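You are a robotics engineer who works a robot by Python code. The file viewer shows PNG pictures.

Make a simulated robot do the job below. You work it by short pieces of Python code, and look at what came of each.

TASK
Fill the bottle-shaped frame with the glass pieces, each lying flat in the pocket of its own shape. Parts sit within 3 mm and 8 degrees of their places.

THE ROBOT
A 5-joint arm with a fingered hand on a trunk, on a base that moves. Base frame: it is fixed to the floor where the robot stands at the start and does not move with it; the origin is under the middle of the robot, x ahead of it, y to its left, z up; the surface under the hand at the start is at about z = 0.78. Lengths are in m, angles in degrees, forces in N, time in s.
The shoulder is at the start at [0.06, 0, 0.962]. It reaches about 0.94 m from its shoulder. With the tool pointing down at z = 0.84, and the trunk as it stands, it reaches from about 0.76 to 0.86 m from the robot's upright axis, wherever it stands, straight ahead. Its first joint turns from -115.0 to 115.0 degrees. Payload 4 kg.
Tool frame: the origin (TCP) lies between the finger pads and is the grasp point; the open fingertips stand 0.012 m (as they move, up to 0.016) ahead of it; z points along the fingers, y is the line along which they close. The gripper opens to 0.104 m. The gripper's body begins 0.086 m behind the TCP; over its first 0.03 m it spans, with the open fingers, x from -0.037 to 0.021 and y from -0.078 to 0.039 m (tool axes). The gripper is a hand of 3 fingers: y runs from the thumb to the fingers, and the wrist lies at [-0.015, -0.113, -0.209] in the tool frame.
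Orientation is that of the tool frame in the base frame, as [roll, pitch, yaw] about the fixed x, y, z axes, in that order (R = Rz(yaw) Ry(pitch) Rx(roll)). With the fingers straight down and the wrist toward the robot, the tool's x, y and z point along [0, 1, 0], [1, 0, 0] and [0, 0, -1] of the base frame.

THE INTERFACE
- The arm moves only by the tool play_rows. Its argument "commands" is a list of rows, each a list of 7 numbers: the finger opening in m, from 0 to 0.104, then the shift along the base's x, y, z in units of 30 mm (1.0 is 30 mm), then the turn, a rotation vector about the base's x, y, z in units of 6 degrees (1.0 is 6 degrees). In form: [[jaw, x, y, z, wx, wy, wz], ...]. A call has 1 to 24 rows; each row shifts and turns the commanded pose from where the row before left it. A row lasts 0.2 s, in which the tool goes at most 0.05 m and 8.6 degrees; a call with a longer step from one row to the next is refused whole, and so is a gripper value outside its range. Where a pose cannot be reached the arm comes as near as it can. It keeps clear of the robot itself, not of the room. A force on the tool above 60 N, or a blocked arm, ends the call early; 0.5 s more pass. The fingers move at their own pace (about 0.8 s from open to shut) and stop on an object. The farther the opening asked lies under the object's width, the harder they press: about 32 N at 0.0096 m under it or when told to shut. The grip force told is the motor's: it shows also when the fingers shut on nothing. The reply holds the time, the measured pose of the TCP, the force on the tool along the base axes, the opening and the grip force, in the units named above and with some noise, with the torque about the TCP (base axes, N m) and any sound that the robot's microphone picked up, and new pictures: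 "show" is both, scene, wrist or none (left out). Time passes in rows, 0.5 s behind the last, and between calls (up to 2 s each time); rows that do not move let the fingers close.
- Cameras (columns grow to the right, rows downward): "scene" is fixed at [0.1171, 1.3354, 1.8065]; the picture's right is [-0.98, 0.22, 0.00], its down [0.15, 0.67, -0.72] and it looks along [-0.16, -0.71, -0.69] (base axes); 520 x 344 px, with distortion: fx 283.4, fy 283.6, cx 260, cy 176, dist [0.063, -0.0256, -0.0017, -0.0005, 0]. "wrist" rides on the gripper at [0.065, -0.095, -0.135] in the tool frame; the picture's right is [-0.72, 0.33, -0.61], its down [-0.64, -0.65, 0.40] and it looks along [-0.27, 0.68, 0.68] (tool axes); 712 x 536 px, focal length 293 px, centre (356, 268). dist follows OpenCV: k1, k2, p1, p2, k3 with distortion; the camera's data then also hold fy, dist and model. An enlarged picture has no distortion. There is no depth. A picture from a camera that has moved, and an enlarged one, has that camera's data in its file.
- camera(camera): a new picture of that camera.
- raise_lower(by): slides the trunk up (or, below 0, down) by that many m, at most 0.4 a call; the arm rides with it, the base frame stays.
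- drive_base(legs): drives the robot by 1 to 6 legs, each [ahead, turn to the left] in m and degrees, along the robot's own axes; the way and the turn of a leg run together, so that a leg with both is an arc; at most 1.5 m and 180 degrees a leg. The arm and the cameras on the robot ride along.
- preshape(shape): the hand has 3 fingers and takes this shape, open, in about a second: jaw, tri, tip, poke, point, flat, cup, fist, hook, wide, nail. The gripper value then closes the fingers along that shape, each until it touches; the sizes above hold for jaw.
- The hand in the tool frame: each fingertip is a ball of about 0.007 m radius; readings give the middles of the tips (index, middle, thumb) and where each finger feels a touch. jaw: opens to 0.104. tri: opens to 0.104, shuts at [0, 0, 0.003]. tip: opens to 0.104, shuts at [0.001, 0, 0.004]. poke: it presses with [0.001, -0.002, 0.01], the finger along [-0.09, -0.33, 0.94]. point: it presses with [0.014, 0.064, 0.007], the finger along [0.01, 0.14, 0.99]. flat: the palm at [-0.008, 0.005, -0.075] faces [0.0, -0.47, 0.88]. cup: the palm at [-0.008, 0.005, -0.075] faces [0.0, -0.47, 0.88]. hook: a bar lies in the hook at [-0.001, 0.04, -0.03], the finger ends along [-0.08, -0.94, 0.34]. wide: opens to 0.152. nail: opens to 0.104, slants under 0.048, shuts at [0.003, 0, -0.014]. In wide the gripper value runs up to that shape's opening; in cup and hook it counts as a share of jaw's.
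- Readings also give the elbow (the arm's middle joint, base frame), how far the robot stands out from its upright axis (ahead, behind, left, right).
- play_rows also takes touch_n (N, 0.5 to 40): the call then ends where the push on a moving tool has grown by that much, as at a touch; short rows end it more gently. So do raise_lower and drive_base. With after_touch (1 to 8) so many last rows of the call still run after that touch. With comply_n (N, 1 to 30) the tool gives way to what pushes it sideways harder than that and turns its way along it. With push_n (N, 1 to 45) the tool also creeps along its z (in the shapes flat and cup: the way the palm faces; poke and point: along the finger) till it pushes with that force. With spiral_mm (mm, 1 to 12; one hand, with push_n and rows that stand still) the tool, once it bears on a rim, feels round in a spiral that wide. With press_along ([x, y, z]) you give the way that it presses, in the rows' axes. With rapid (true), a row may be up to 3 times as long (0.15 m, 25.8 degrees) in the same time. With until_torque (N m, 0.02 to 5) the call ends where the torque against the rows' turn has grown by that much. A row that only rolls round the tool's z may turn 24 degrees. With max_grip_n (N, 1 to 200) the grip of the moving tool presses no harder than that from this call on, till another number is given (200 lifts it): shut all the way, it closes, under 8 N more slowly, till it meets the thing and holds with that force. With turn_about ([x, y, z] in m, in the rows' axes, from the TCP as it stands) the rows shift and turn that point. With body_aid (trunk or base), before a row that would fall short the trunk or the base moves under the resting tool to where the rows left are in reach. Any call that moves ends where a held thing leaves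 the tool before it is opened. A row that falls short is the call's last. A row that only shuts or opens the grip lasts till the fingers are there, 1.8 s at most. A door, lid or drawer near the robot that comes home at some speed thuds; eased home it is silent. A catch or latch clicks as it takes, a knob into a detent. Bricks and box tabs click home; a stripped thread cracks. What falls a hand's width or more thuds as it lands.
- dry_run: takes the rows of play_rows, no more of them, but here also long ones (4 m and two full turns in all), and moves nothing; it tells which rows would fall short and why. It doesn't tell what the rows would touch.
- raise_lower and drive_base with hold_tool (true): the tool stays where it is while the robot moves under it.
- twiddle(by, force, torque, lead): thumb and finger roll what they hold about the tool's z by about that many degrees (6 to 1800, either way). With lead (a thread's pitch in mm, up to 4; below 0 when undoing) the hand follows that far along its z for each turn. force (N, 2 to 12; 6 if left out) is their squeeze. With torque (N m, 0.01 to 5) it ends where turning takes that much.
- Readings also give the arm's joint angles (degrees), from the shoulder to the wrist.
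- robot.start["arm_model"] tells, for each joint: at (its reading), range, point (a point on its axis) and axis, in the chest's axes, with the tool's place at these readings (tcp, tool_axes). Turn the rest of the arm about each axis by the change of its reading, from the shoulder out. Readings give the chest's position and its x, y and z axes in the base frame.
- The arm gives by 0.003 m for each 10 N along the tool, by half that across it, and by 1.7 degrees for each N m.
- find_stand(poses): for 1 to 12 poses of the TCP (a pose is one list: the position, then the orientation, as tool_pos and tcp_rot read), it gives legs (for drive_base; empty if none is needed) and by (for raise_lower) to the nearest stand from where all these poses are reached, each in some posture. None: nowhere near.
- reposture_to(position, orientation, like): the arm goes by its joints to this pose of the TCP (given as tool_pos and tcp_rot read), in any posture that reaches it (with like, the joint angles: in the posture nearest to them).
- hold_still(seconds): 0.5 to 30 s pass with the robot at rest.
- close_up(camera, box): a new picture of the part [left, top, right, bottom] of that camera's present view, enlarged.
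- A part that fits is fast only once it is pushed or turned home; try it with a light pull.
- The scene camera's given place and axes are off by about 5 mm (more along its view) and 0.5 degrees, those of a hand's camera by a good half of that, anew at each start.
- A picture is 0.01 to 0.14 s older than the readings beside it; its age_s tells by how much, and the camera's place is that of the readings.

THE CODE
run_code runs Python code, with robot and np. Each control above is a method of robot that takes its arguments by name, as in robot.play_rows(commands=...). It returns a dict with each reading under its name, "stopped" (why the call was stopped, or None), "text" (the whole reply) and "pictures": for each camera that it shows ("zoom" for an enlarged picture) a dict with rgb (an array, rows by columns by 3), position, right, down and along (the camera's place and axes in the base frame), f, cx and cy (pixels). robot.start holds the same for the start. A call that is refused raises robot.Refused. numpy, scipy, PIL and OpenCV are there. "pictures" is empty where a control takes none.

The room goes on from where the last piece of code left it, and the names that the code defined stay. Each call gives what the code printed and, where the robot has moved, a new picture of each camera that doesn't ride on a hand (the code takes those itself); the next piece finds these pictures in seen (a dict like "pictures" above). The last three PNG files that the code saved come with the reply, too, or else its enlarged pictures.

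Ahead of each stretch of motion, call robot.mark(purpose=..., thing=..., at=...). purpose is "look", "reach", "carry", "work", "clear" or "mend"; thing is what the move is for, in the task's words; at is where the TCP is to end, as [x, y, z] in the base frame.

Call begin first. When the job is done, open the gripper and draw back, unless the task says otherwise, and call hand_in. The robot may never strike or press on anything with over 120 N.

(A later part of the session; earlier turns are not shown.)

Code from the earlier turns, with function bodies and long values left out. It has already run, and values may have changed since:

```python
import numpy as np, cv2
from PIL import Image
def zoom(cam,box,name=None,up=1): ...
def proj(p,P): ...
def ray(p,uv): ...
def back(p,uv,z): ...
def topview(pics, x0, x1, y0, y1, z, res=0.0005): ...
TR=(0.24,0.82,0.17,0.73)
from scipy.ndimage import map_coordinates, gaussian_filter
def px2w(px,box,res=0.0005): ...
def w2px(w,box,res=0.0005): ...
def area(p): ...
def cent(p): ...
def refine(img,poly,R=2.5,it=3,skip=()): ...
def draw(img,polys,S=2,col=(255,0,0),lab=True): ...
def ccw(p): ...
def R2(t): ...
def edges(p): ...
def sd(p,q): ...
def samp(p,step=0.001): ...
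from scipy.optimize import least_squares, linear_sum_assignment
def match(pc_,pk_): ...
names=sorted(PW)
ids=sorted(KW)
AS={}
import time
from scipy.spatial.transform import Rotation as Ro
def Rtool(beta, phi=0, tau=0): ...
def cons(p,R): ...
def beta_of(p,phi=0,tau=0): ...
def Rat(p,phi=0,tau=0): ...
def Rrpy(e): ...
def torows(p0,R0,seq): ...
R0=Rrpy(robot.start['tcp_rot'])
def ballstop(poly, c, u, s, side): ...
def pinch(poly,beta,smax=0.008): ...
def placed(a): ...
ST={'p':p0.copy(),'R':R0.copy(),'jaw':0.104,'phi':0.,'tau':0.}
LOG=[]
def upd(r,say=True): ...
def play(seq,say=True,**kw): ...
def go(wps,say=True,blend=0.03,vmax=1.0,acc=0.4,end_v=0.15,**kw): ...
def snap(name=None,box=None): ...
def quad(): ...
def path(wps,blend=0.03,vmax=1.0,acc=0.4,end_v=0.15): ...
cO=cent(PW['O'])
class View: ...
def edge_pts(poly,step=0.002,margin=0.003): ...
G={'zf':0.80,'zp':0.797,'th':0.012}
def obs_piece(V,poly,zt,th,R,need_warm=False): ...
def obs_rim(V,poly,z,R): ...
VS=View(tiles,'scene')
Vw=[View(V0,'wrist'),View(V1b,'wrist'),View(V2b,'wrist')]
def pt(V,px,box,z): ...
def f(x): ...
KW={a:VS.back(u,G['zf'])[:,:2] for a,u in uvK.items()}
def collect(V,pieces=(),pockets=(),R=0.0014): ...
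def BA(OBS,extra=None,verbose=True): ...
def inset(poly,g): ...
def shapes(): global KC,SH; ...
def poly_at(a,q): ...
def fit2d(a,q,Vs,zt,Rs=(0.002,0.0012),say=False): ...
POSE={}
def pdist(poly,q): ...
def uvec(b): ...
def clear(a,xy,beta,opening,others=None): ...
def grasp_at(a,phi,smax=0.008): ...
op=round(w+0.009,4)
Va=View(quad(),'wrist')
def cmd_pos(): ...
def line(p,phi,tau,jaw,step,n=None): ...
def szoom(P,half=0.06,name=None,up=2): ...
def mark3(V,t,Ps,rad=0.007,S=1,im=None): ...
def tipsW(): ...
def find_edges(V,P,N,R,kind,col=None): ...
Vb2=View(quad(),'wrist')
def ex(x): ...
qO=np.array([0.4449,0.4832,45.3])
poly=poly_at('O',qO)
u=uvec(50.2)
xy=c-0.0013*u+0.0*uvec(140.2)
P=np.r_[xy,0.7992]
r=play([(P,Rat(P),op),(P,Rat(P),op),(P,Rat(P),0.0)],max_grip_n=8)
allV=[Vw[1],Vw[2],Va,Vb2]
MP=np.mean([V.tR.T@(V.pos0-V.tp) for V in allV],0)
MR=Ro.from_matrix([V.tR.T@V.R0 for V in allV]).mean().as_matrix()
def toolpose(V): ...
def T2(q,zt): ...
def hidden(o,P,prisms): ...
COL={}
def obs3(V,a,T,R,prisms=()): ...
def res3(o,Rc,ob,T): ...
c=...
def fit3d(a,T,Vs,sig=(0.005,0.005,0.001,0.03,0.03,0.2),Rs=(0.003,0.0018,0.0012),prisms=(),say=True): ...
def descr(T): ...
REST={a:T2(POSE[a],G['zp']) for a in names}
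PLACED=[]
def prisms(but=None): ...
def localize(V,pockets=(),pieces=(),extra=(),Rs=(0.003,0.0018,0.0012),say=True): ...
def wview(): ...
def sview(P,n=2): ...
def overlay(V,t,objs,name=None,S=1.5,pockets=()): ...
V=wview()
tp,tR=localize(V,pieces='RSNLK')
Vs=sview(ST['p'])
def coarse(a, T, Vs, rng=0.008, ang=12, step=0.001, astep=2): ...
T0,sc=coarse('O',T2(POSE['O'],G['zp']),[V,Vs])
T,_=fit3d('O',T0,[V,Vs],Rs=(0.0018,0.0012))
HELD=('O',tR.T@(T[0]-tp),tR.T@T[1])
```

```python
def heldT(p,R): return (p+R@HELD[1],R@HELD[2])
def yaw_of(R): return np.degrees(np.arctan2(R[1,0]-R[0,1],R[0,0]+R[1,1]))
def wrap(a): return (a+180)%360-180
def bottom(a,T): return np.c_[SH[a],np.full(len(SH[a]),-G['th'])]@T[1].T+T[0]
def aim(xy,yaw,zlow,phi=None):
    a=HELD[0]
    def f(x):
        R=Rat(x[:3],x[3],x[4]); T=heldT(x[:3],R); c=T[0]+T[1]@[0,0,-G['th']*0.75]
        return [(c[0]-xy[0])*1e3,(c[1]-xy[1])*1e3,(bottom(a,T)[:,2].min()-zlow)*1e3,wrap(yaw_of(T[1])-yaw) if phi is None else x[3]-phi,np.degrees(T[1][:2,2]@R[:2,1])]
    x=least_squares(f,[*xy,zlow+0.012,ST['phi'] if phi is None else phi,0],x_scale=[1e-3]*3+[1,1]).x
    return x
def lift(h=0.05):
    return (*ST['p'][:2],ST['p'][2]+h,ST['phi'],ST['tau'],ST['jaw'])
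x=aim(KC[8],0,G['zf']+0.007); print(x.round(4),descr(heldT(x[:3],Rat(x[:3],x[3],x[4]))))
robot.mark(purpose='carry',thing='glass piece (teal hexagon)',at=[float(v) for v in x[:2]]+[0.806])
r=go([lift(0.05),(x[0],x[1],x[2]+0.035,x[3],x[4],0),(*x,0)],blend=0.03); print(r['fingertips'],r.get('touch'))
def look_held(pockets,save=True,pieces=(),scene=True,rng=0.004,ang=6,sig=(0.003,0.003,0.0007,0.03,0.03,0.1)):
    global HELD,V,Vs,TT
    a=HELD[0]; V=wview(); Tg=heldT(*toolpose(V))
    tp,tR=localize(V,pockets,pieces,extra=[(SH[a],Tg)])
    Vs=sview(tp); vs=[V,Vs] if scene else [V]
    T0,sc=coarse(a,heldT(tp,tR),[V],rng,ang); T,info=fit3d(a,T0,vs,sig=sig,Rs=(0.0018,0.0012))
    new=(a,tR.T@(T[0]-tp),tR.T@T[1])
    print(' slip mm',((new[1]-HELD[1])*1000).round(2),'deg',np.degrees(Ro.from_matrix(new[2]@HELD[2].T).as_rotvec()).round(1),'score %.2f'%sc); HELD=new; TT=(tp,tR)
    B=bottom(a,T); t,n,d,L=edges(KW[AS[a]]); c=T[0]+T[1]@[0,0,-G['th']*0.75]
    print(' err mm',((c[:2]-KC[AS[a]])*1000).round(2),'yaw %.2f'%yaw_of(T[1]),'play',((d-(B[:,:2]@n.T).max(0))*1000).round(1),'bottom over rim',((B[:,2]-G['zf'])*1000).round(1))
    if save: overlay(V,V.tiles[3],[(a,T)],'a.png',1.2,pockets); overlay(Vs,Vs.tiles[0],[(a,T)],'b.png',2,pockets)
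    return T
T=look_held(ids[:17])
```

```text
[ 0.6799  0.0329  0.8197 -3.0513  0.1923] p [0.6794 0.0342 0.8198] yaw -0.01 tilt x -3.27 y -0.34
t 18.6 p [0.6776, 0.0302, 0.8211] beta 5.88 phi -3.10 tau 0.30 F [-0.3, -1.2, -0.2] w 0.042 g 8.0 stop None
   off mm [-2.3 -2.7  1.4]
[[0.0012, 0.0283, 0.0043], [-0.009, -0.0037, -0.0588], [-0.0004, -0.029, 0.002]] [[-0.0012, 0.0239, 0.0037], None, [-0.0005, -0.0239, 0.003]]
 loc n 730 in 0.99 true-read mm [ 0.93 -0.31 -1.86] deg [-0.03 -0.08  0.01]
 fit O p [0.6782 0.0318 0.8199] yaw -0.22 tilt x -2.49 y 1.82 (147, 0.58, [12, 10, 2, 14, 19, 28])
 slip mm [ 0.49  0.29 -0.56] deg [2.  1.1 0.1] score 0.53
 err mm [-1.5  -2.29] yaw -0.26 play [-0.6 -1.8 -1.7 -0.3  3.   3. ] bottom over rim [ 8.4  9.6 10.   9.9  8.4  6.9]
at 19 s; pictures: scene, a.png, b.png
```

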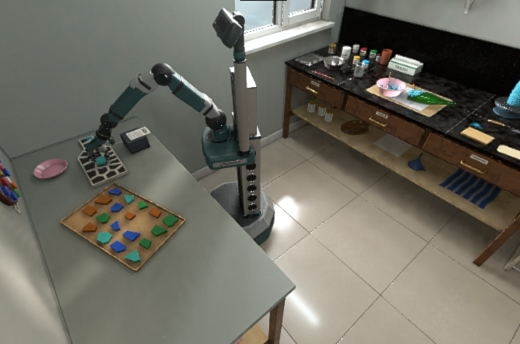

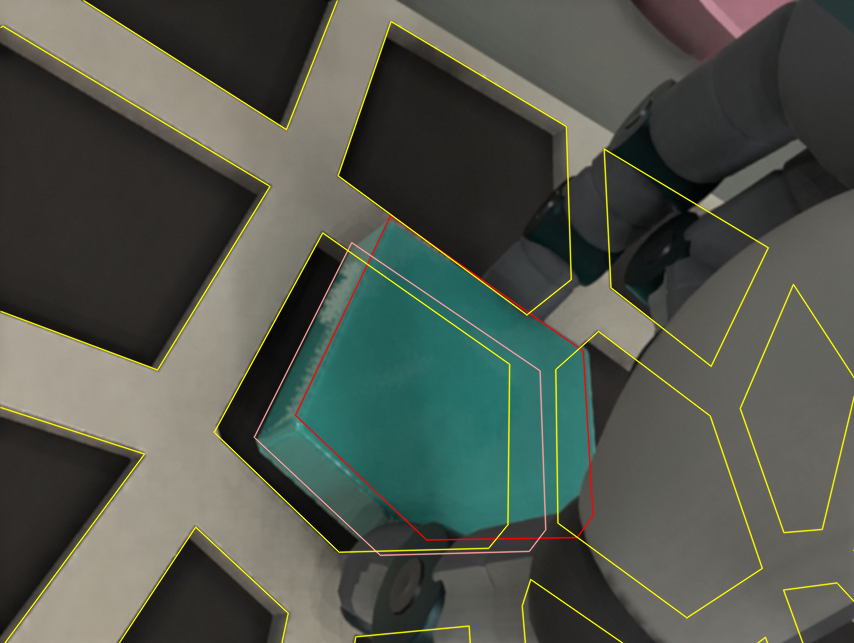

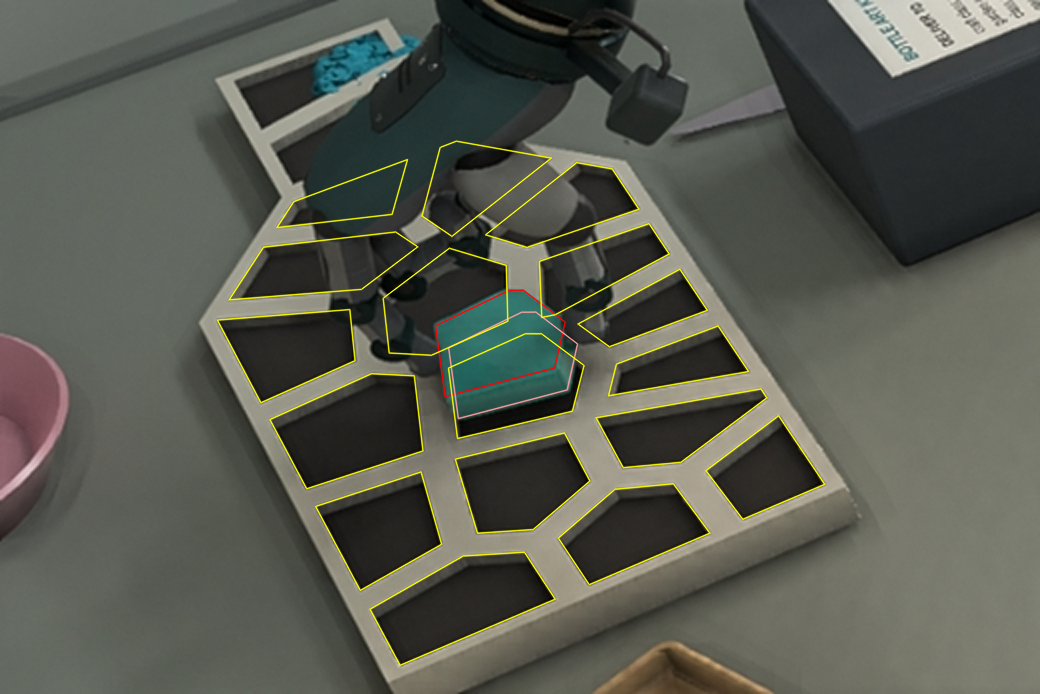

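```python
print(cmd_pos().round(4))
def find_edges(V,P,N,R,kind,col=None):
    oo=np.arange(-R-0.0018,R+0.00181,0.0001)
    c,ok=V.color(P[:,None]+oo[None,:,None]*N[:,None]); ok=ok.all(1); D=lambda f:(lambda f:f[:,8:]-f[:,:-8])(gaussian_filter(f,(0,2)))
    if kind=='rim': g=D(c.mean(-1))
    else:
        u=col/np.linalg.norm(col); ch=u-u.mean(); ch/=np.linalg.norm(ch)
        g=np.maximum(D(np.linalg.norm(c-(c@u)[...,None]*u,axis=-1)),0)+np.maximum(D(-c@ch),0)
        an=np.degrees(np.arccos(np.clip((c@u)/np.maximum(np.linalg.norm(c,axis=-1),1e-3),-1,1))); an=gaussian_filter(an,(0,1.5))
        j=np.arange(4,len(oo)-4); dI=15 if V.kind=='scene' else 9
        ai=an[:,np.clip(j-dI,0,len(oo)-1)]; ao=an[:,np.clip(j+dI,0,len(oo)-1)]
        g=g*np.clip((ao-ai-2)/3,0,1)*(ai<16)
    og=oo[4:-4]; m=np.abs(og)<=R
    k=np.argmax(np.where(m,g,-1e9),1); ar=np.arange(len(P)); gm=g[ar,k]
    w=np.clip(g-0.55*gm[:,None],0,None)*(np.abs(og[None]-og[k][:,None])<0.001); o=(w*og).sum(1)/np.maximum(w.sum(1),1e-9)
    ok&=(np.abs(og[k])<R-0.00015); di=17 if V.kind=='scene' else 11
    ci=c[ar,np.clip(k+4-di,0,len(oo)-1)]; co=c[ar,np.clip(k+4+11,0,len(oo)-1)]
    if kind=='rim': ok&=(gm>8)&(co.mean(-1)>70)&(co[:,0]>co[:,2])&(co[:,0]-co[:,2]<45)&(np.ptp(ci,axis=1)<35)
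    else: ok&=(gm>4)
    return o,ok,co
def dots(V,t,a,T,name,S=1.5,R=0.0012):
    im=overlay(V,t,[(a,T)],None,S); ob=obs3(V,a,T,R)
    if ob is not None:
        for u in (np.array([t['cx'],t['cy']])+t['f']*ob[0])*S-0.5: cv2.circle(im,(int(round(u[0])),int(round(u[1]))),2,(255,255,0),-1)
    Image.fromarray(im).save(name)
for vs in ([V],[Vs],[V,Vs]):
    T1,_=fit3d('O',T,vs,sig=(0.003,0.003,0.0007,0.03,0.03,0.1),Rs=(0.0018,0.0012))
dots(V,V.tiles[3],'O',T1,'a.png'); dots(Vs,Vs.tiles[0],'O',T1,'b.png',4); Image.open('b.png').crop((750,450,1350,950)).save('b.png')
```

```text
[0.6794 0.0323 0.821 ]
 fit O p [0.6778 0.0316 0.8201] yaw 0.30 tilt x -4.60 y 1.46 (77, 0.96, [13, 2, 0, 12, 23, 24])
 fit O p [0.6782 0.0317 0.8199] yaw -0.02 tilt x -2.65 y 1.61 (93, 0.76, [3, 13, 2, 17, 20, 16])
 fit O p [0.6781 0.0314 0.8197] yaw 0.69 tilt x -2.80 y 1.07 (169, 0.7, [18, 10, 2, 18, 29, 41])
at 19 s; pictures: scene, a.png, b.png
```

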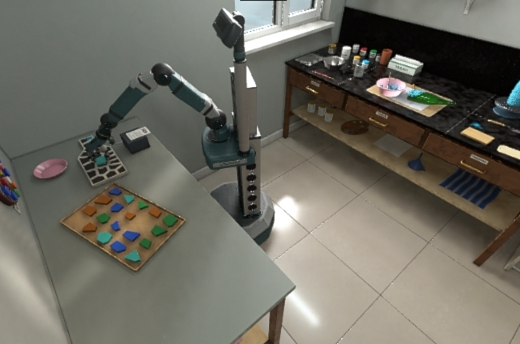

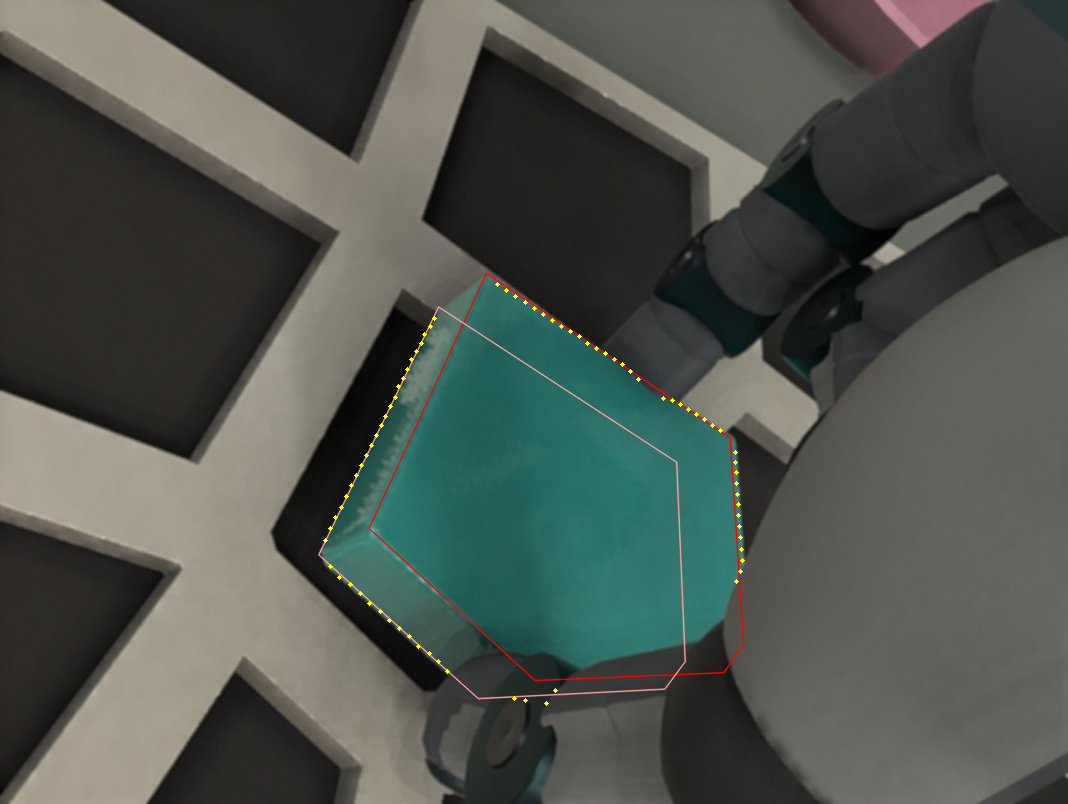

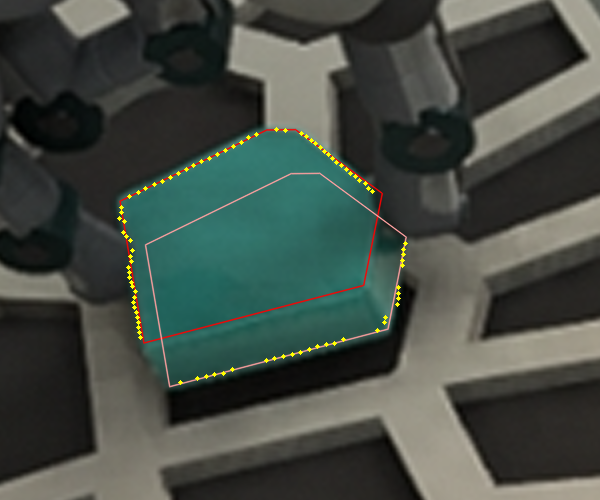

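```python
for i,l in enumerate(LOG): print(i,l['time_s'],l['tool_pos'],l['tcp_rot'])
Ts=[Rat([0.60,0.23,0.99]),Rat([*cO,0.885]),Rat([0.44073,0.48401,0.812]),Rat([0.44073,0.48401,0.8]),Rat([0.44408,0.48216,0.8]),Rat(x[:3],x[3],x[4])]
Ms=[0,2,4,8,10,11]; CR=R0.copy()
for T_,m in zip(Ts,Ms):
    CR=T_@Rrpy(LOG[m]['tcp_rot']).T@CR; print(np.degrees(Ro.from_matrix(CR@T_.T).as_rotvec()).round(2))
def cmd_pos():
    k='fingertips at the last pose, as now bent (base frame)'; o=[]
    for i,d in enumerate(np.arange(-0.0004375,0.0005,0.000125)):
        for w in ([0,0,0],[30,0,0],[0,30,0],[0,0,30]):
            rows=[[ST['jaw'],d/0.03,d/0.03,d/0.03]+[v/2 for v in w],[ST['jaw'],0,0,0]+[v/2 for v in w]]
            o.append(np.mean(robot.dry_run(commands=rows)[k],0)-d)
    return np.mean(o,0)
t0=time.time(); CP=cmd_pos(); print(CP.round(4),time.time()-t0,np.degrees(cons(CP,CR))/0.6)
```

```text
0 0.9 [0.6826, 0.0151, 1.0187] [-180.0, 0.0, 90.0]
1 3.1 [0.5998, 0.2307, 0.9901] [179.8, -0.1, 111.4]
2 3.7 [0.5996, 0.2308, 0.9903] [179.8, -0.2, 111.4]
3 6.1 [0.4504, 0.4781, 0.8857] [-179.7, 0.5, 139.9]
4 6.6 [0.4504, 0.4785, 0.8859] [-179.8, 0.3, 139.8]
5 7.8 [0.4426, 0.4852, 0.8104] [-179.8, 0.0, 140.4]
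6 8.3 [0.4426, 0.4852, 0.8107] [-179.8, 0.0, 140.4]
7 8.8 [0.4426, 0.4852, 0.8108] [-179.8, 0.0, 140.4]
8 9.3 [0.4426, 0.4852, 0.8108] [-179.8, 0.0, 140.4]
9 12.9 [0.4392, 0.4845, 0.7967] [179.7, -0.1, 140.4]
10 13.4 [0.4392, 0.4845, 0.7967] [179.7, -0.1, 140.4]
11 15.2 [0.4442, 0.481, 0.7982] [-179.8, 0.1, 140.0]
12 18.6 [0.6776, 0.0302, 0.8211] [-179.7, 3.1, 95.9]
[-0. -0.  0.]
[-0.28 -0.02  0.2 ]
[ 0.06  0.08 -0.05]
[ 0.22 -0.05 -0.04]
[-0.08  0.07 -0.04]
[ 0.11 -0.09  0.03]
[0.679  0.0326 0.8211] 19.5256986618042 0.23983864540613284
at 19 s; pictures: scene
```

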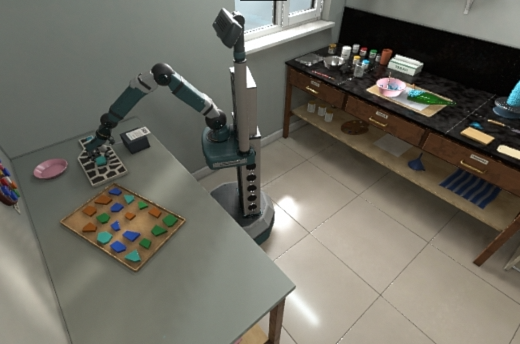

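```python
def angs(R):
    v=R.T@np.array([0,0,-1.]); return np.degrees(np.arctan2(-v[0],v[2])),np.degrees(np.arcsin(v[1]))
CM={'p':CP.copy(),'R':CR.copy()}
def cstate(): return np.r_[CM['p'],angs(CM['R'])]
def play(seq,say=True,**kw):
    rows=torows(CM['p'],CM['R'],seq)
    for i in range(0,len(rows),24):
        ch=rows[i:i+24]; r=robot.play_rows(commands=ch,**kw); upd(r,say); last=seq[i+len(ch)-1]
        if r['stopped'] or 'commanded pose' in r['text'] or 'push_n' in kw or 'comply_n' in kw:
            import re; m=re.search(r'row (\d+)',str(r['stopped'])); j=i+int(m.group(1))-1 if m else i+len(ch)-1
            ST['jaw']=seq[j][2]; CM['R']=seq[j][1].copy(); CM['p']=cmd_pos(); print('   aim now',CM['p'].round(4))
            if r['stopped']: break
        else: CM['p'],CM['R'],ST['jaw']=np.array(last[0],float),last[1].copy(),last[2]
    return r
def path(wps,blend=0.03,vmax=1.0,acc=0.4,end_v=0.08,dec=0.15):
    Wp=[np.r_[cstate(),0]]+[np.r_[w[:5],i+1] for i,w in enumerate(wps)]
    def dist(a,b): return max(np.linalg.norm((a-b)[:3]),np.abs((a-b)[3:5]).max()*0.006,1e-6)
    pts=[Wp[0]]
    for i in range(1,len(Wp)):
        l=pts[-1]
        if i<len(Wp)-1:
            a,b,c=Wp[i-1],Wp[i],Wp[i+1]; bl=blend[i-1] if np.ndim(blend) else blend
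            s=b+(a-b)*min(0.5 if i>1 else 0.9,bl/dist(a,b)); e=b+(c-b)*min(0.5 if i<len(Wp)-2 else 0.9,bl/dist(b,c))
            pts+=[l+(s-l)*t for t in np.linspace(0,1,25)[1:]]+[(1-t)**2*s+2*t*(1-t)*b+t*t*e for t in np.linspace(0,1,15)[1:]]
        else: pts+=[l+(Wp[i]-l)*t for t in np.linspace(0,1,25)[1:]]
    pts=np.array(pts); Rs=Ro.from_matrix(np.array([Rat(q[:3],q[3],q[4]) for q in pts]))
    ds=np.maximum(np.maximum(np.linalg.norm(np.diff(pts[:,:3],axis=0),axis=1)/0.046,np.degrees((Rs[1:]*Rs[:-1].inv()).magnitude())/7.6),1e-7)
    S=np.r_[0,np.cumsum(ds)]; g=np.linspace(0,S[-1],600)
    v=np.minimum(vmax,np.minimum(np.sqrt(0.12**2+2*acc*g),np.sqrt(end_v**2+2*dec*(S[-1]-g))))
    T=np.r_[0,np.cumsum(np.diff(g)/(0.5*(v[1:]+v[:-1])))]; n=max(1,int(np.ceil(T[-1])))
    ss=np.interp(np.arange(1,n+1)/n*T[-1],T,g); Q=np.stack([np.interp(ss,S,pts[:,k]) for k in range(6)],-1)
    # the opening of a waypoint is asked for in one step as the leg towards it begins
    return [(q[:3],Rat(q[:3],q[3],q[4]),wps[min(len(wps)-1,int(q[5]-1e-9))][5]) for q in Q]
def go(wps,say=True,blend=0.03,vmax=1.0,acc=0.4,end_v=0.08,dec=0.15,**kw):
    r=play(path(wps,blend,vmax,acc,end_v,dec),say,**kw)
    if say: print('   read-aim mm',((ST['p']-CM['p'])*1000).round(1))
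    return r
def line(b,jaw,step=0.002,n=None,a=None):
    a=cstate() if a is None else np.array(a,float); b=np.array(b,float)
    n=n or max(1,int(np.ceil(max(np.linalg.norm((b-a)[:3])/step,np.abs(b-a)[3:].max()/3))))
    return [(q[:3],Rat(q[:3],q[3],q[4]),jaw) for q in [a+(b-a)*(i+1)/n for i in range(n)]]
def lift(h=0.05): c=cstate(); c[2]+=h; return (*c,ST['jaw'])
tp,tR=TT; T=T1; HELD=('O',tR.T@(T[0]-tp),tR.T@T[1])
def bias(): return cstate()-np.r_[TT[0],angs(TT[1])]
x=aim(KC[8],0,G['zf']+0.0015); print(x.round(4),bias().round(4))
r=play(line(x+bias(),0,0.002))
T=look_held(ids[:17])
```

```text
[ 0.6799  0.0326  0.8134 -2.632  -1.1314] [ 0.0005  0.0028  0.0019  0.1906 -0.1307]
t 19.7 p [0.6799, 0.0336, 0.8154] beta 5.45 phi -2.60 tau -1.00 F [0.4, 0.2, -1.2] w 0.042 g 8.2 stop None
 loc n 763 in 0.98 true-read mm [ 1.38  0.41 -1.07] deg [-0.02 -0.06 -0.02]
 fit O p [0.6805 0.0365 0.8146] yaw -0.81 tilt x -4.29 y -0.58 (153, 0.79, [18, 18, 2, 17, 45, 21])
 slip mm [ 1.03 -0.21  0.13] deg [-0.3 -2.2  0.9] score 0.51
 err mm [1.18 2.12] yaw -0.79 play [ 2.1  2.9  3.1  1.9 -0.9 -0.9] bottom over rim [1.4 3.4 5.4 5.6 4.7 1.3]
at 20 s; pictures: scene, a.png, b.png
```

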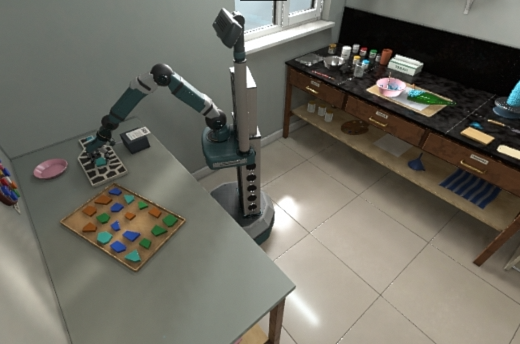

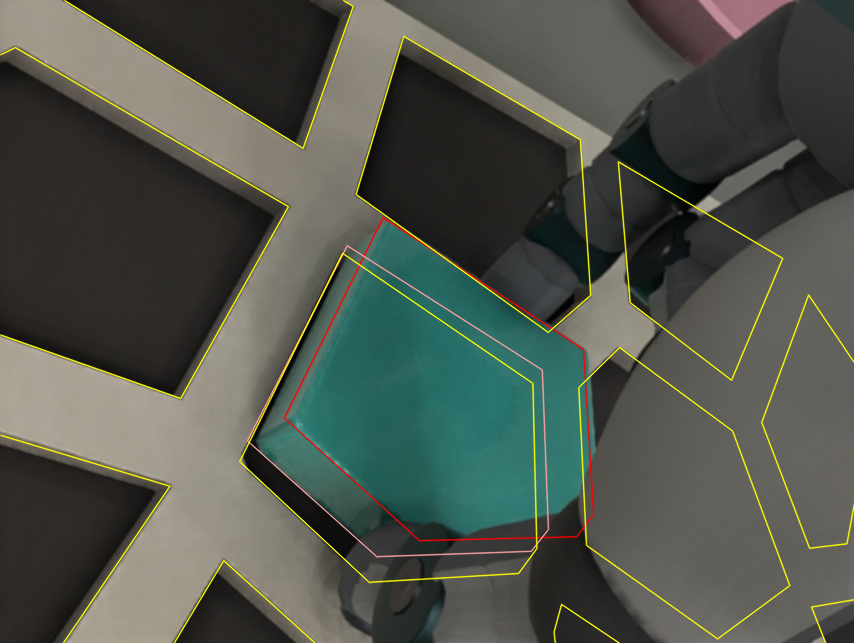

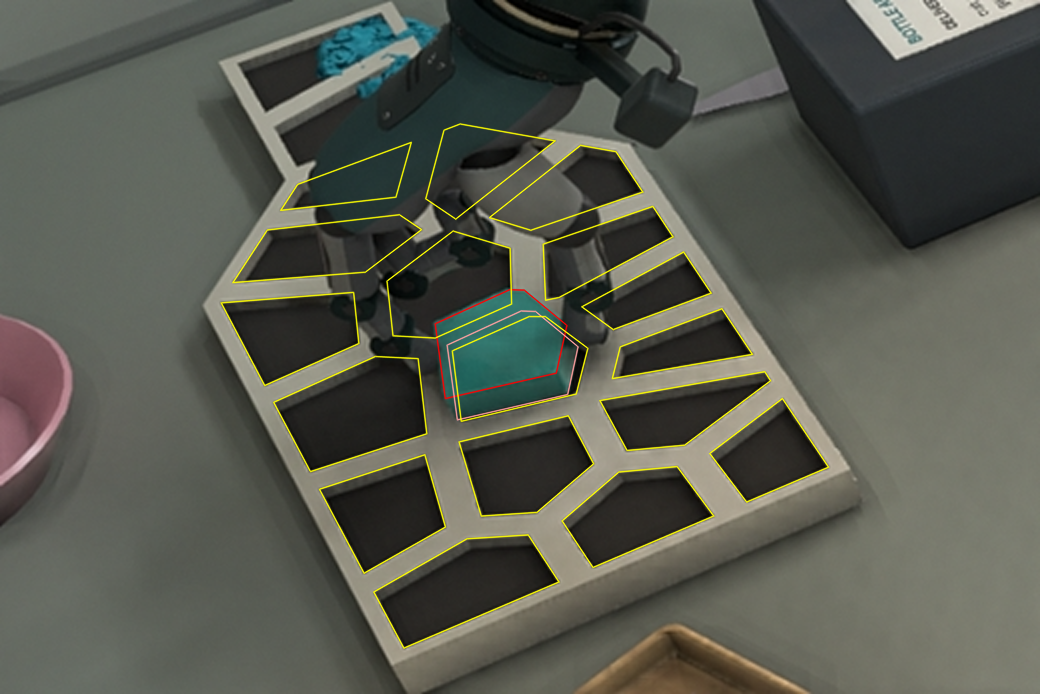

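```python
tp_=np.array([0.4440,0.48116,0.79809]); tR_=Ro.from_rotvec(np.radians([0.03,0.12,-0.09])).as_matrix()@Rrpy([-179.8,0.1,140.0])
T_=T2([0.4425,0.48165,43.91],0.7983); HELD=('O',tR_.T@(T_[0]-tp_),tR_.T@T_[1]); HELD0=HELD
def report(T):
    a=HELD[0]; B=bottom(a,T); t,n,d,L=edges(KW[AS[a]]); c=T[0]+T[1]@[0,0,-G['th']*0.75]
    print(' err mm',((c[:2]-KC[AS[a]])*1000).round(2),'yaw %.2f'%yaw_of(T[1]),'play',((d-(B[:,:2]@n.T).max(0))*1000).round(1),'bottom over rim',((B[:,2]-G['zf'])*1000).round(1))
T=heldT(*TT); report(T)
t=snap(box=[260,255,400,400]); Image.fromarray(t['rgb']).save('a.png'); dots(V,t,'O',T,'b.png',1.5)
dots(Vs,Vs.tiles[0],'O',T,'c.png',4); Image.open('c.png').crop((750,450,1350,950)).save('c.png')
```

```text
err mm [1.35 1.35] yaw -0.60 play [ 2.4  2.7  2.5  1.2 -0.9 -0.1] bottom over rim [1.5 2.7 4.3 4.5 4.5 2.3]
at 20 s; pictures: a.png, b.png, c.png
```

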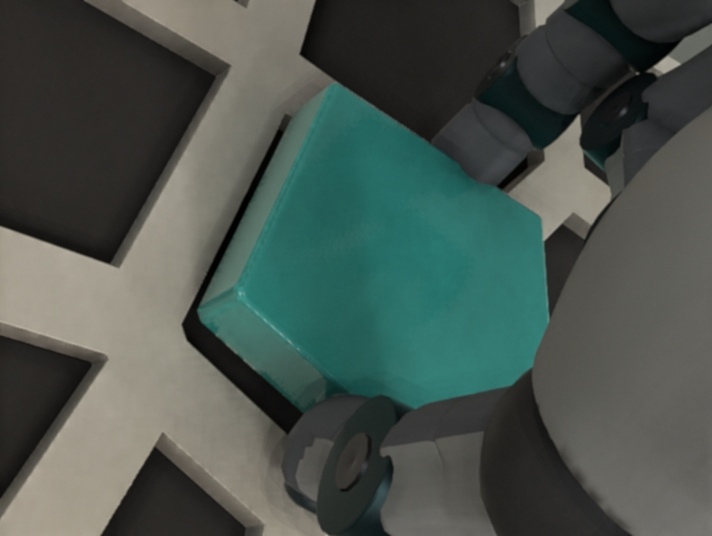

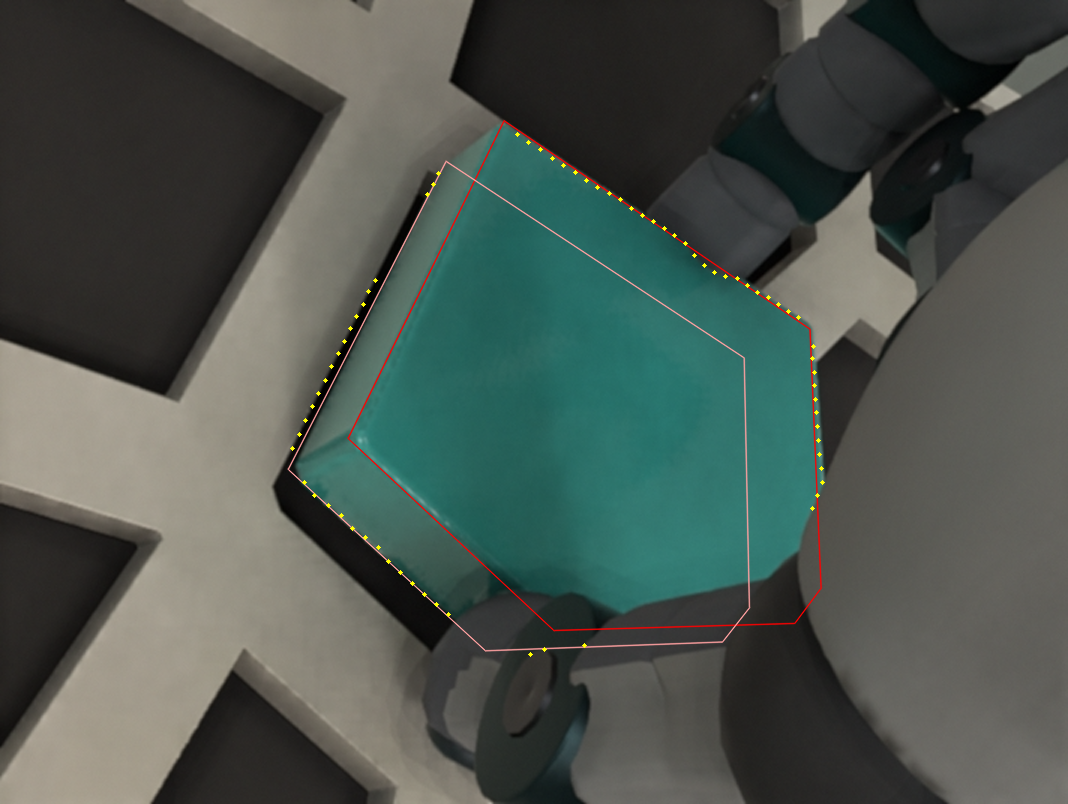

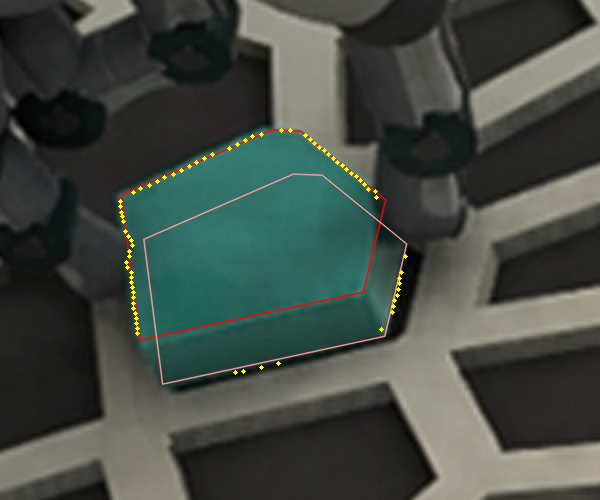

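```python
def find_edges(V,P,N,R,kind,col=None):
    oo=np.arange(-R-0.0018,R+0.00181,0.0001)
    c,ok=V.color(P[:,None]+oo[None,:,None]*N[:,None]); ok=ok.all(1); D=lambda f:(lambda f:f[:,8:]-f[:,:-8])(gaussian_filter(f,(0,2)))
    if kind=='rim': g=D(c.mean(-1))
    else:
        u=col/np.linalg.norm(col); ch=u-u.mean(); ch/=np.linalg.norm(ch)
        g=np.maximum(D(np.linalg.norm(c-(c@u)[...,None]*u,axis=-1)),0)+np.maximum(D(-c@ch),0)
        c2=c+5; an=np.degrees(np.arccos(np.clip((c2@u)/np.linalg.norm(c2,axis=-1),-1,1))); an=gaussian_filter(an,(0,1.5))
        j=np.arange(4,len(oo)-4); dI=15 if V.kind=='scene' else 8; J=lambda k:np.clip(j+k,0,len(oo)-1)
        ai=an[:,J(-dI)]; ao=an[:,J(dI)]; cc=gaussian_filter(c@ch,(0,1.5))
        g=g*np.clip((ao-ai-2)/3,0,1)*(ai<18)*(np.minimum(cc[:,J(-dI)],cc[:,J(-dI//2)]*1.5)>12)
    og=oo[4:-4]; m=np.abs(og)<=R
    k=np.argmax(np.where(m,g,-1e9),1); ar=np.arange(len(P)); gm=g[ar,k]
    w=np.clip(g-0.55*gm[:,None],0,None)*(np.abs(og[None]-og[k][:,None])<0.001); o=(w*og).sum(1)/np.maximum(w.sum(1),1e-9)
    ok&=(np.abs(og[k])<R-0.00015); di=17 if V.kind=='scene' else 11
    ci=c[ar,np.clip(k+4-di,0,len(oo)-1)]; co=c[ar,np.clip(k+4+11,0,len(oo)-1)]
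    if kind=='rim': ok&=(gm>8)&(co.mean(-1)>70)&(co[:,0]>co[:,2])&(co[:,0]-co[:,2]<45)&(np.ptp(ci,axis=1)<35)
    else: ok&=(gm>4)
    return o,ok,co
def obs_w(): pass
TIGHT=(0.001,0.001,0.0005,0.015,0.015,0.03)
for vs in ([V],[Vs],[V,Vs]):
    T1,_=fit3d('O',T,vs,sig=TIGHT,Rs=(0.0012,0.0012)); report(T1)
tp,tR=TT; HELD=('O',tR.T@(T1[0]-tp),tR.T@T1[1])
x=aim(KC[8],0,G['zf']+0.001); b=bias(); print(x.round(4),b.round(4))
c=x+b; c2=c.copy(); c2[2]-=0.007
r=play(line(c,0,n=2)+line(c2,0,0.001,a=c),touch_n=2.0); print(r.get('touch'))
T=look_held(ids[:17],sig=TIGHT,rng=0.002,ang=2)
```

```text
fit O p [0.6806 0.0353 0.8145] yaw -0.31 tilt x -3.37 y -1.51 (72, 0.97, [13, 0, 0, 12, 23, 22])
 err mm [1.42 1.14] yaw -0.26 play [ 2.5  2.7  2.3  1.1 -0.8  0.3] bottom over rim [1.3 2.9 4.8 5.  4.8 1.9]
 fit O p [0.6806 0.036  0.8143] yaw -0.99 tilt x -3.52 y -1.57 (74, 0.82, [7, 17, 2, 12, 20, 3])
 err mm [1.38 1.78] yaw -0.94 play [ 2.4  2.8  2.8  1.5 -1.2 -0.6] bottom over rim [1.  2.7 4.7 4.9 4.7 1.8]
 fit O p [0.6809 0.0353 0.8141] yaw -0.47 tilt x -3.25 y -1.62 (147, 0.82, [19, 16, 2, 20, 42, 21])
 err mm [1.67 1.11] yaw -0.42 play [ 2.7  2.8  2.3  0.9 -1.1  0.3] bottom over rim [0.9 2.4 4.3 4.5 4.4 1.6]
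[ 0.6798  0.033   0.8142 -2.907   0.251 ] [-0.001   0.0013  0.001   0.1821 -0.2039]
t 22.0 p [0.6786, 0.0341, 0.8115] beta 5.60 phi -2.60 tau 0.00 F [0.4, -0.5, 0.2] w 0.042 g 8.1 stop stopped in row 9: the force on the tool changed by as much as was asked; the commanded pose now lies on the row's line, as far along as the tool got
   aim now [0.6788 0.0344 0.8111]
[[0.0002, 0.0258, 0.0044], None, [-0.0011, -0.0241, 0.003]]
 loc n 782 in 0.96 true-read mm [ 0.86 -0.61 -0.65] deg [-0.06 -0.04 -0.09]
 fit O p [0.6792 0.0346 0.8105] yaw -0.31 tilt x -3.27 y -0.63 (140, 0.84, [22, 15, 2, 20, 45, 14])
 slip mm [-0.16  0.12  0.14] deg [-0.   0.1 -0. ] score 0.57
 err mm [-0.18  0.43] yaw -0.29 play [0.8 1.  1.2 1.3 1.  0.7] bottom over rim [-2.3 -0.8  0.8  0.9  0.4 -2.3]
at 22 s; pictures: scene, a.png, b.png
```

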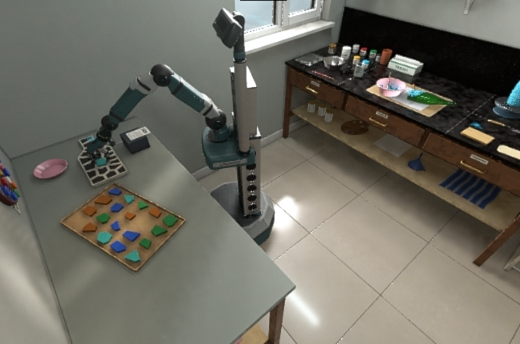

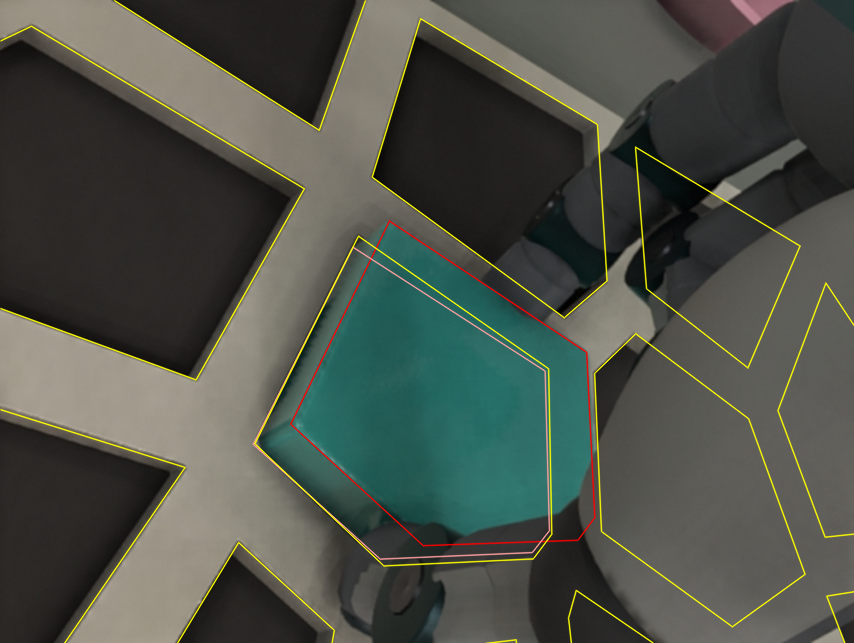

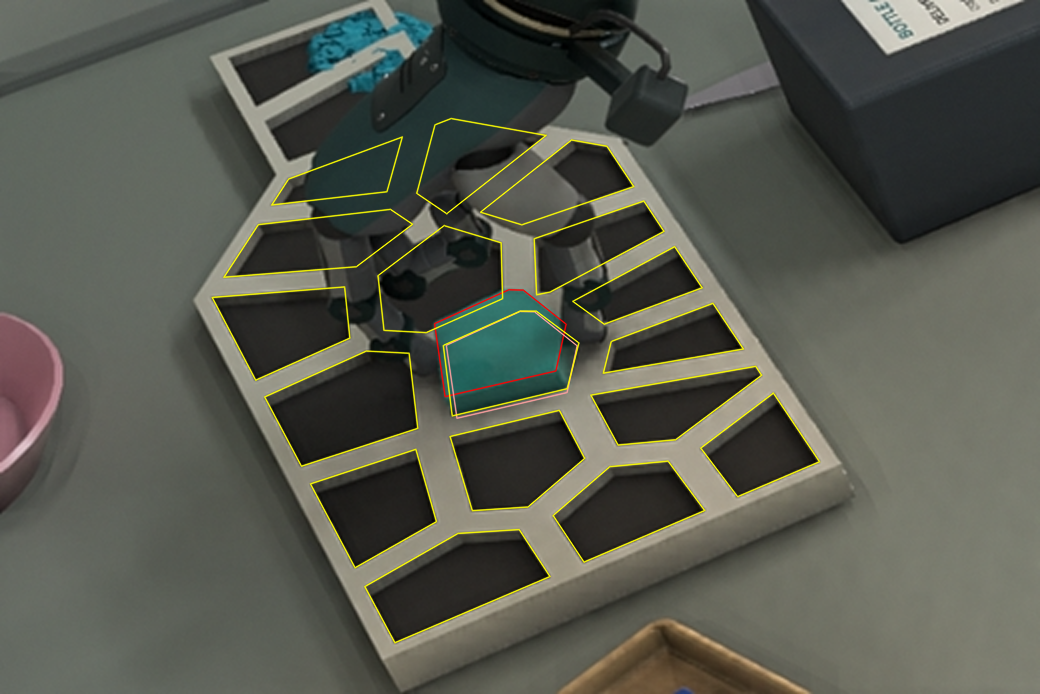

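```python
robot.mark(purpose='clear',thing='glass piece (teal hexagon)',at=[float(v) for v in CM['p']])
c=cstate(); r=play(line(c,0.052,n=1)); print(r['text'][:330])
def check_seat(a,Vs_,say=True,z=None):
    T0=(np.r_[KC[AS[a]],G.get('zs',G['zf']+0.006)],np.eye(3))
    T,info=fit3d_seat(a,T0,Vs_)
    if say: print(' seat',a,'d mm',((T[0][:2]-KC[AS[a]])*1000).round(2),'top over rim %.1f'%((T[0][2]-G['zf'])*1000),descr(T)[-34:],info)
    return T
def fit3d_seat(a,T0,Vs_):
    # only the top's far edges and the part of the sides over the rim are seen
    th=G['th']; G['th']=max(0.001,T0[0][2]-G['zf']+0.0007)
    try: return fit3d(a,T0,Vs_,sig=(0.001,0.001,0.002,0.05,0.05,0.04),Rs=(0.002,0.0012),prisms=prisms(a),say=False)
    finally: G['th']=th
V=wview(); localize(V,ids[:17],extra=[(SH['O'],(np.r_[KC[8],G['zf']+0.006],np.eye(3)))]); Vs=sview(np.r_[KC[8],0.8])
T=check_seat('O',[V,Vs])
t=snap(box=[250,255,400,400]); dots(V,t,'O',T,'a.png',1.5); Image.fromarray(cv2.resize(Vs.tiles[0]['rgb'],None,fx=2,fy=2,interpolation=cv2.INTER_CUBIC)).save('b.png')
```

```text
t 23.3 p [0.6786, 0.0341, 0.8113] beta 5.60 phi -2.60 tau 0.10 F [-0.1, -0.8, 0.4] w 0.0525 g 0.0 stop None
time_s: 23.3
tool_pos: [0.6786, 0.0341, 0.8113]
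tcp_rot: [-179.9, 2.6, 95.6]
force: [-0.1, -0.8, 0.4]
wrist_torque: [0.02, 0.04, 0.01]
width: 0.0525
grip_force: 0.0
shape: tip
fingertips: [[-0.0002, 0.0328, 0.0039], [-0.0092, -0.0037, -0.0495], [-0.0013, -0.0346, 0.0036]]
joint angles: [-2.0, 32.9, 0.0, 98.4, 0.0, 11.7, -4.3]
el
 loc n 756 in 0.97 true-read mm [ 0.88 -0.62 -0.64] deg [-0.05 -0.06 -0.08]
 seat O d mm [-0.61  0.92] top over rim 7.4 68] yaw -0.45 tilt x -2.10 y -1.65 (192, 0.55, [5, 10, 0, 22, 37, 32])
at 23 s; pictures: scene, a.png, b.png
```

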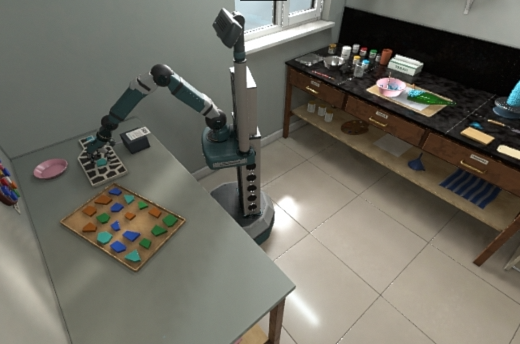

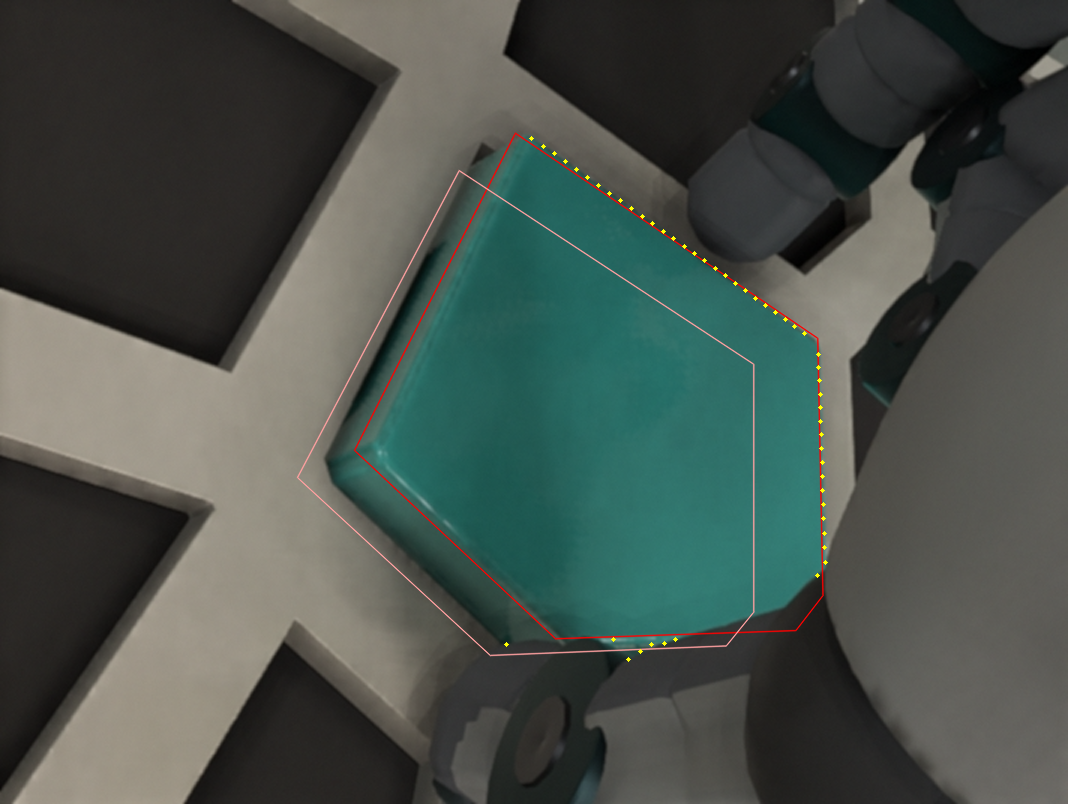

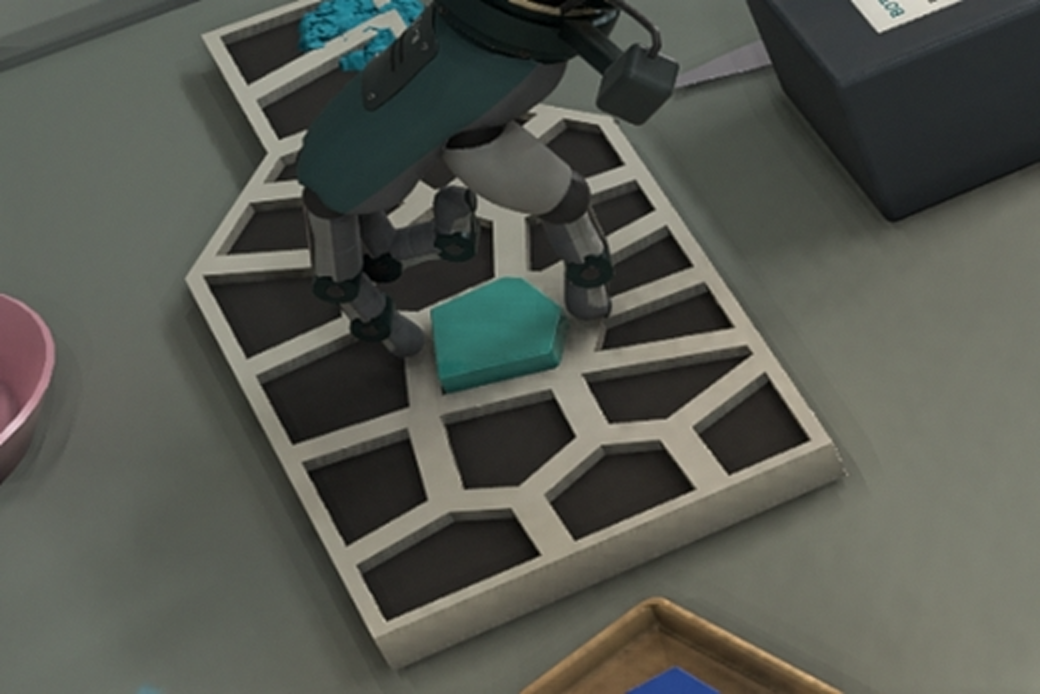

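```python
G['zs']=G['zf']+0.006
REST['O']=(np.r_[KC[8],G['zs']],np.eye(3)); PLACED.append('O'); HELD=None
def stiles(box):
    l,t,r_,b=box; o=[]
    for x in np.arange(l,r_-10,60):
        for y in np.arange(t,b-8,38): o.append(zoom('scene',[x,y,x+78,y+52]))
    return o
def tray_view(): return View(stiles((55,176,180,270)),'scene')
VT=tray_view(); tv=VT.top(TR,G['zp'])
def qof(a): p,R=REST[a]; return np.r_[p[:2],yaw_of(R)]
FLAT=(0.005,0.005,1e-4,1e-3,1e-3,0.2)
for a in names:
    if a in PLACED: continue
    T0,sc=coarse(a,REST[a],[VT],0.003,4); REST[a],_=fit3d(a,T0,[VT],sig=FLAT,Rs=(0.0015,0.0012)); POSE[a]=qof(a)
im=draw(tv,{a:w2px(poly_at(a,POSE[a]),TR) for a in names if a not in PLACED},1)
Image.fromarray(im).save('a.png')
```

```text
fit A p [0.6798 0.3601 0.7983] yaw -68.29 tilt x -0.01 y -0.01 (92, 0.98, [18, 11, 19, 21, 21])
 fit B p [0.632  0.306  0.7983] yaw 113.69 tilt x -0.01 y -0.02 (122, 0.98, [30, 37, 18, 34])
 fit C p [0.587  0.2614 0.7983] yaw -66.92 tilt x -0.00 y -0.01 (64, 0.95, [2, 13, 25, 21, 0])
 fit D p [0.6616 0.4595 0.7983] yaw 113.73 tilt x -0.00 y -0.00 (94, 0.94, [19, 8, 30, 11, 20])
 fit E p [0.6147 0.4169 0.7983] yaw 17.63 tilt x -0.01 y 0.01 (88, 0.64, [15, 0, 22, 14, 5])
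 fit F p [0.5683 0.3665 0.7983] yaw 112.30 tilt x -0.01 y -0.00 (91, 1.0, [20, 11, 16, 18, 26])
 fit G p [0.52   0.3235 0.7983] yaw 109.98 tilt x -0.00 y 0.00 (89, 0.98, [25, 2, 36, 20, 4])
 fit H p [0.5583 0.4754 0.7983] yaw 106.94 tilt x 0.00 y -0.00 (48, 0.67, [12, 0, 8, 12])
 fit I p [0.5064 0.4307 0.7983] yaw -70.06 tilt x -0.00 y -0.00 (74, 0.99, [18, 25, 11, 19])
 fit J p [0.5946 0.5247 0.7983] yaw 36.67 tilt x -0.01 y -0.01 (85, 0.98, [17, 22, 16, 19, 1, 8])
 fit K p [0.5334 0.5836 0.7983] yaw -44.64 tilt x -0.01 y 0.00 (89, 0.64, [14, 4, 21, 16, 2])
 fit L p [0.4902 0.5391 0.7983] yaw 110.35 tilt x 0.00 y 0.01 (78, 0.87, [4, 1, 25, 38])
 fit M p [0.4711 0.645  0.7983] yaw 57.59 tilt x 0.00 y -0.00 (74, 0.91, [27, 2, 0, 11, 27])
 fit N p [0.4279 0.5891 0.7983] yaw -158.37 tilt x 0.00 y 0.00 (60, 0.5, [19, 11, 0, 0])
 fit P p [0.4583 0.3778 0.7983] yaw -73.46 tilt x -0.01 y -0.00 (80, 1.0, [21, 26, 7, 26])
 fit Q p [0.3988 0.4357 0.7983] yaw 20.75 tilt x -0.01 y -0.01 (100, 0.99, [27, 20, 35, 17])
 fit R p [0.3822 0.5397 0.7983] yaw -157.01 tilt x -0.01 y -0.01 (89, 0.99, [1, 29, 38, 20])
 fit S p [0.3345 0.4965 0.7983] yaw -162.17 tilt x -0.01 y -0.01 (86, 0.99, [1, 8, 22, 30, 24])
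at 23 s; pictures: a.png
```

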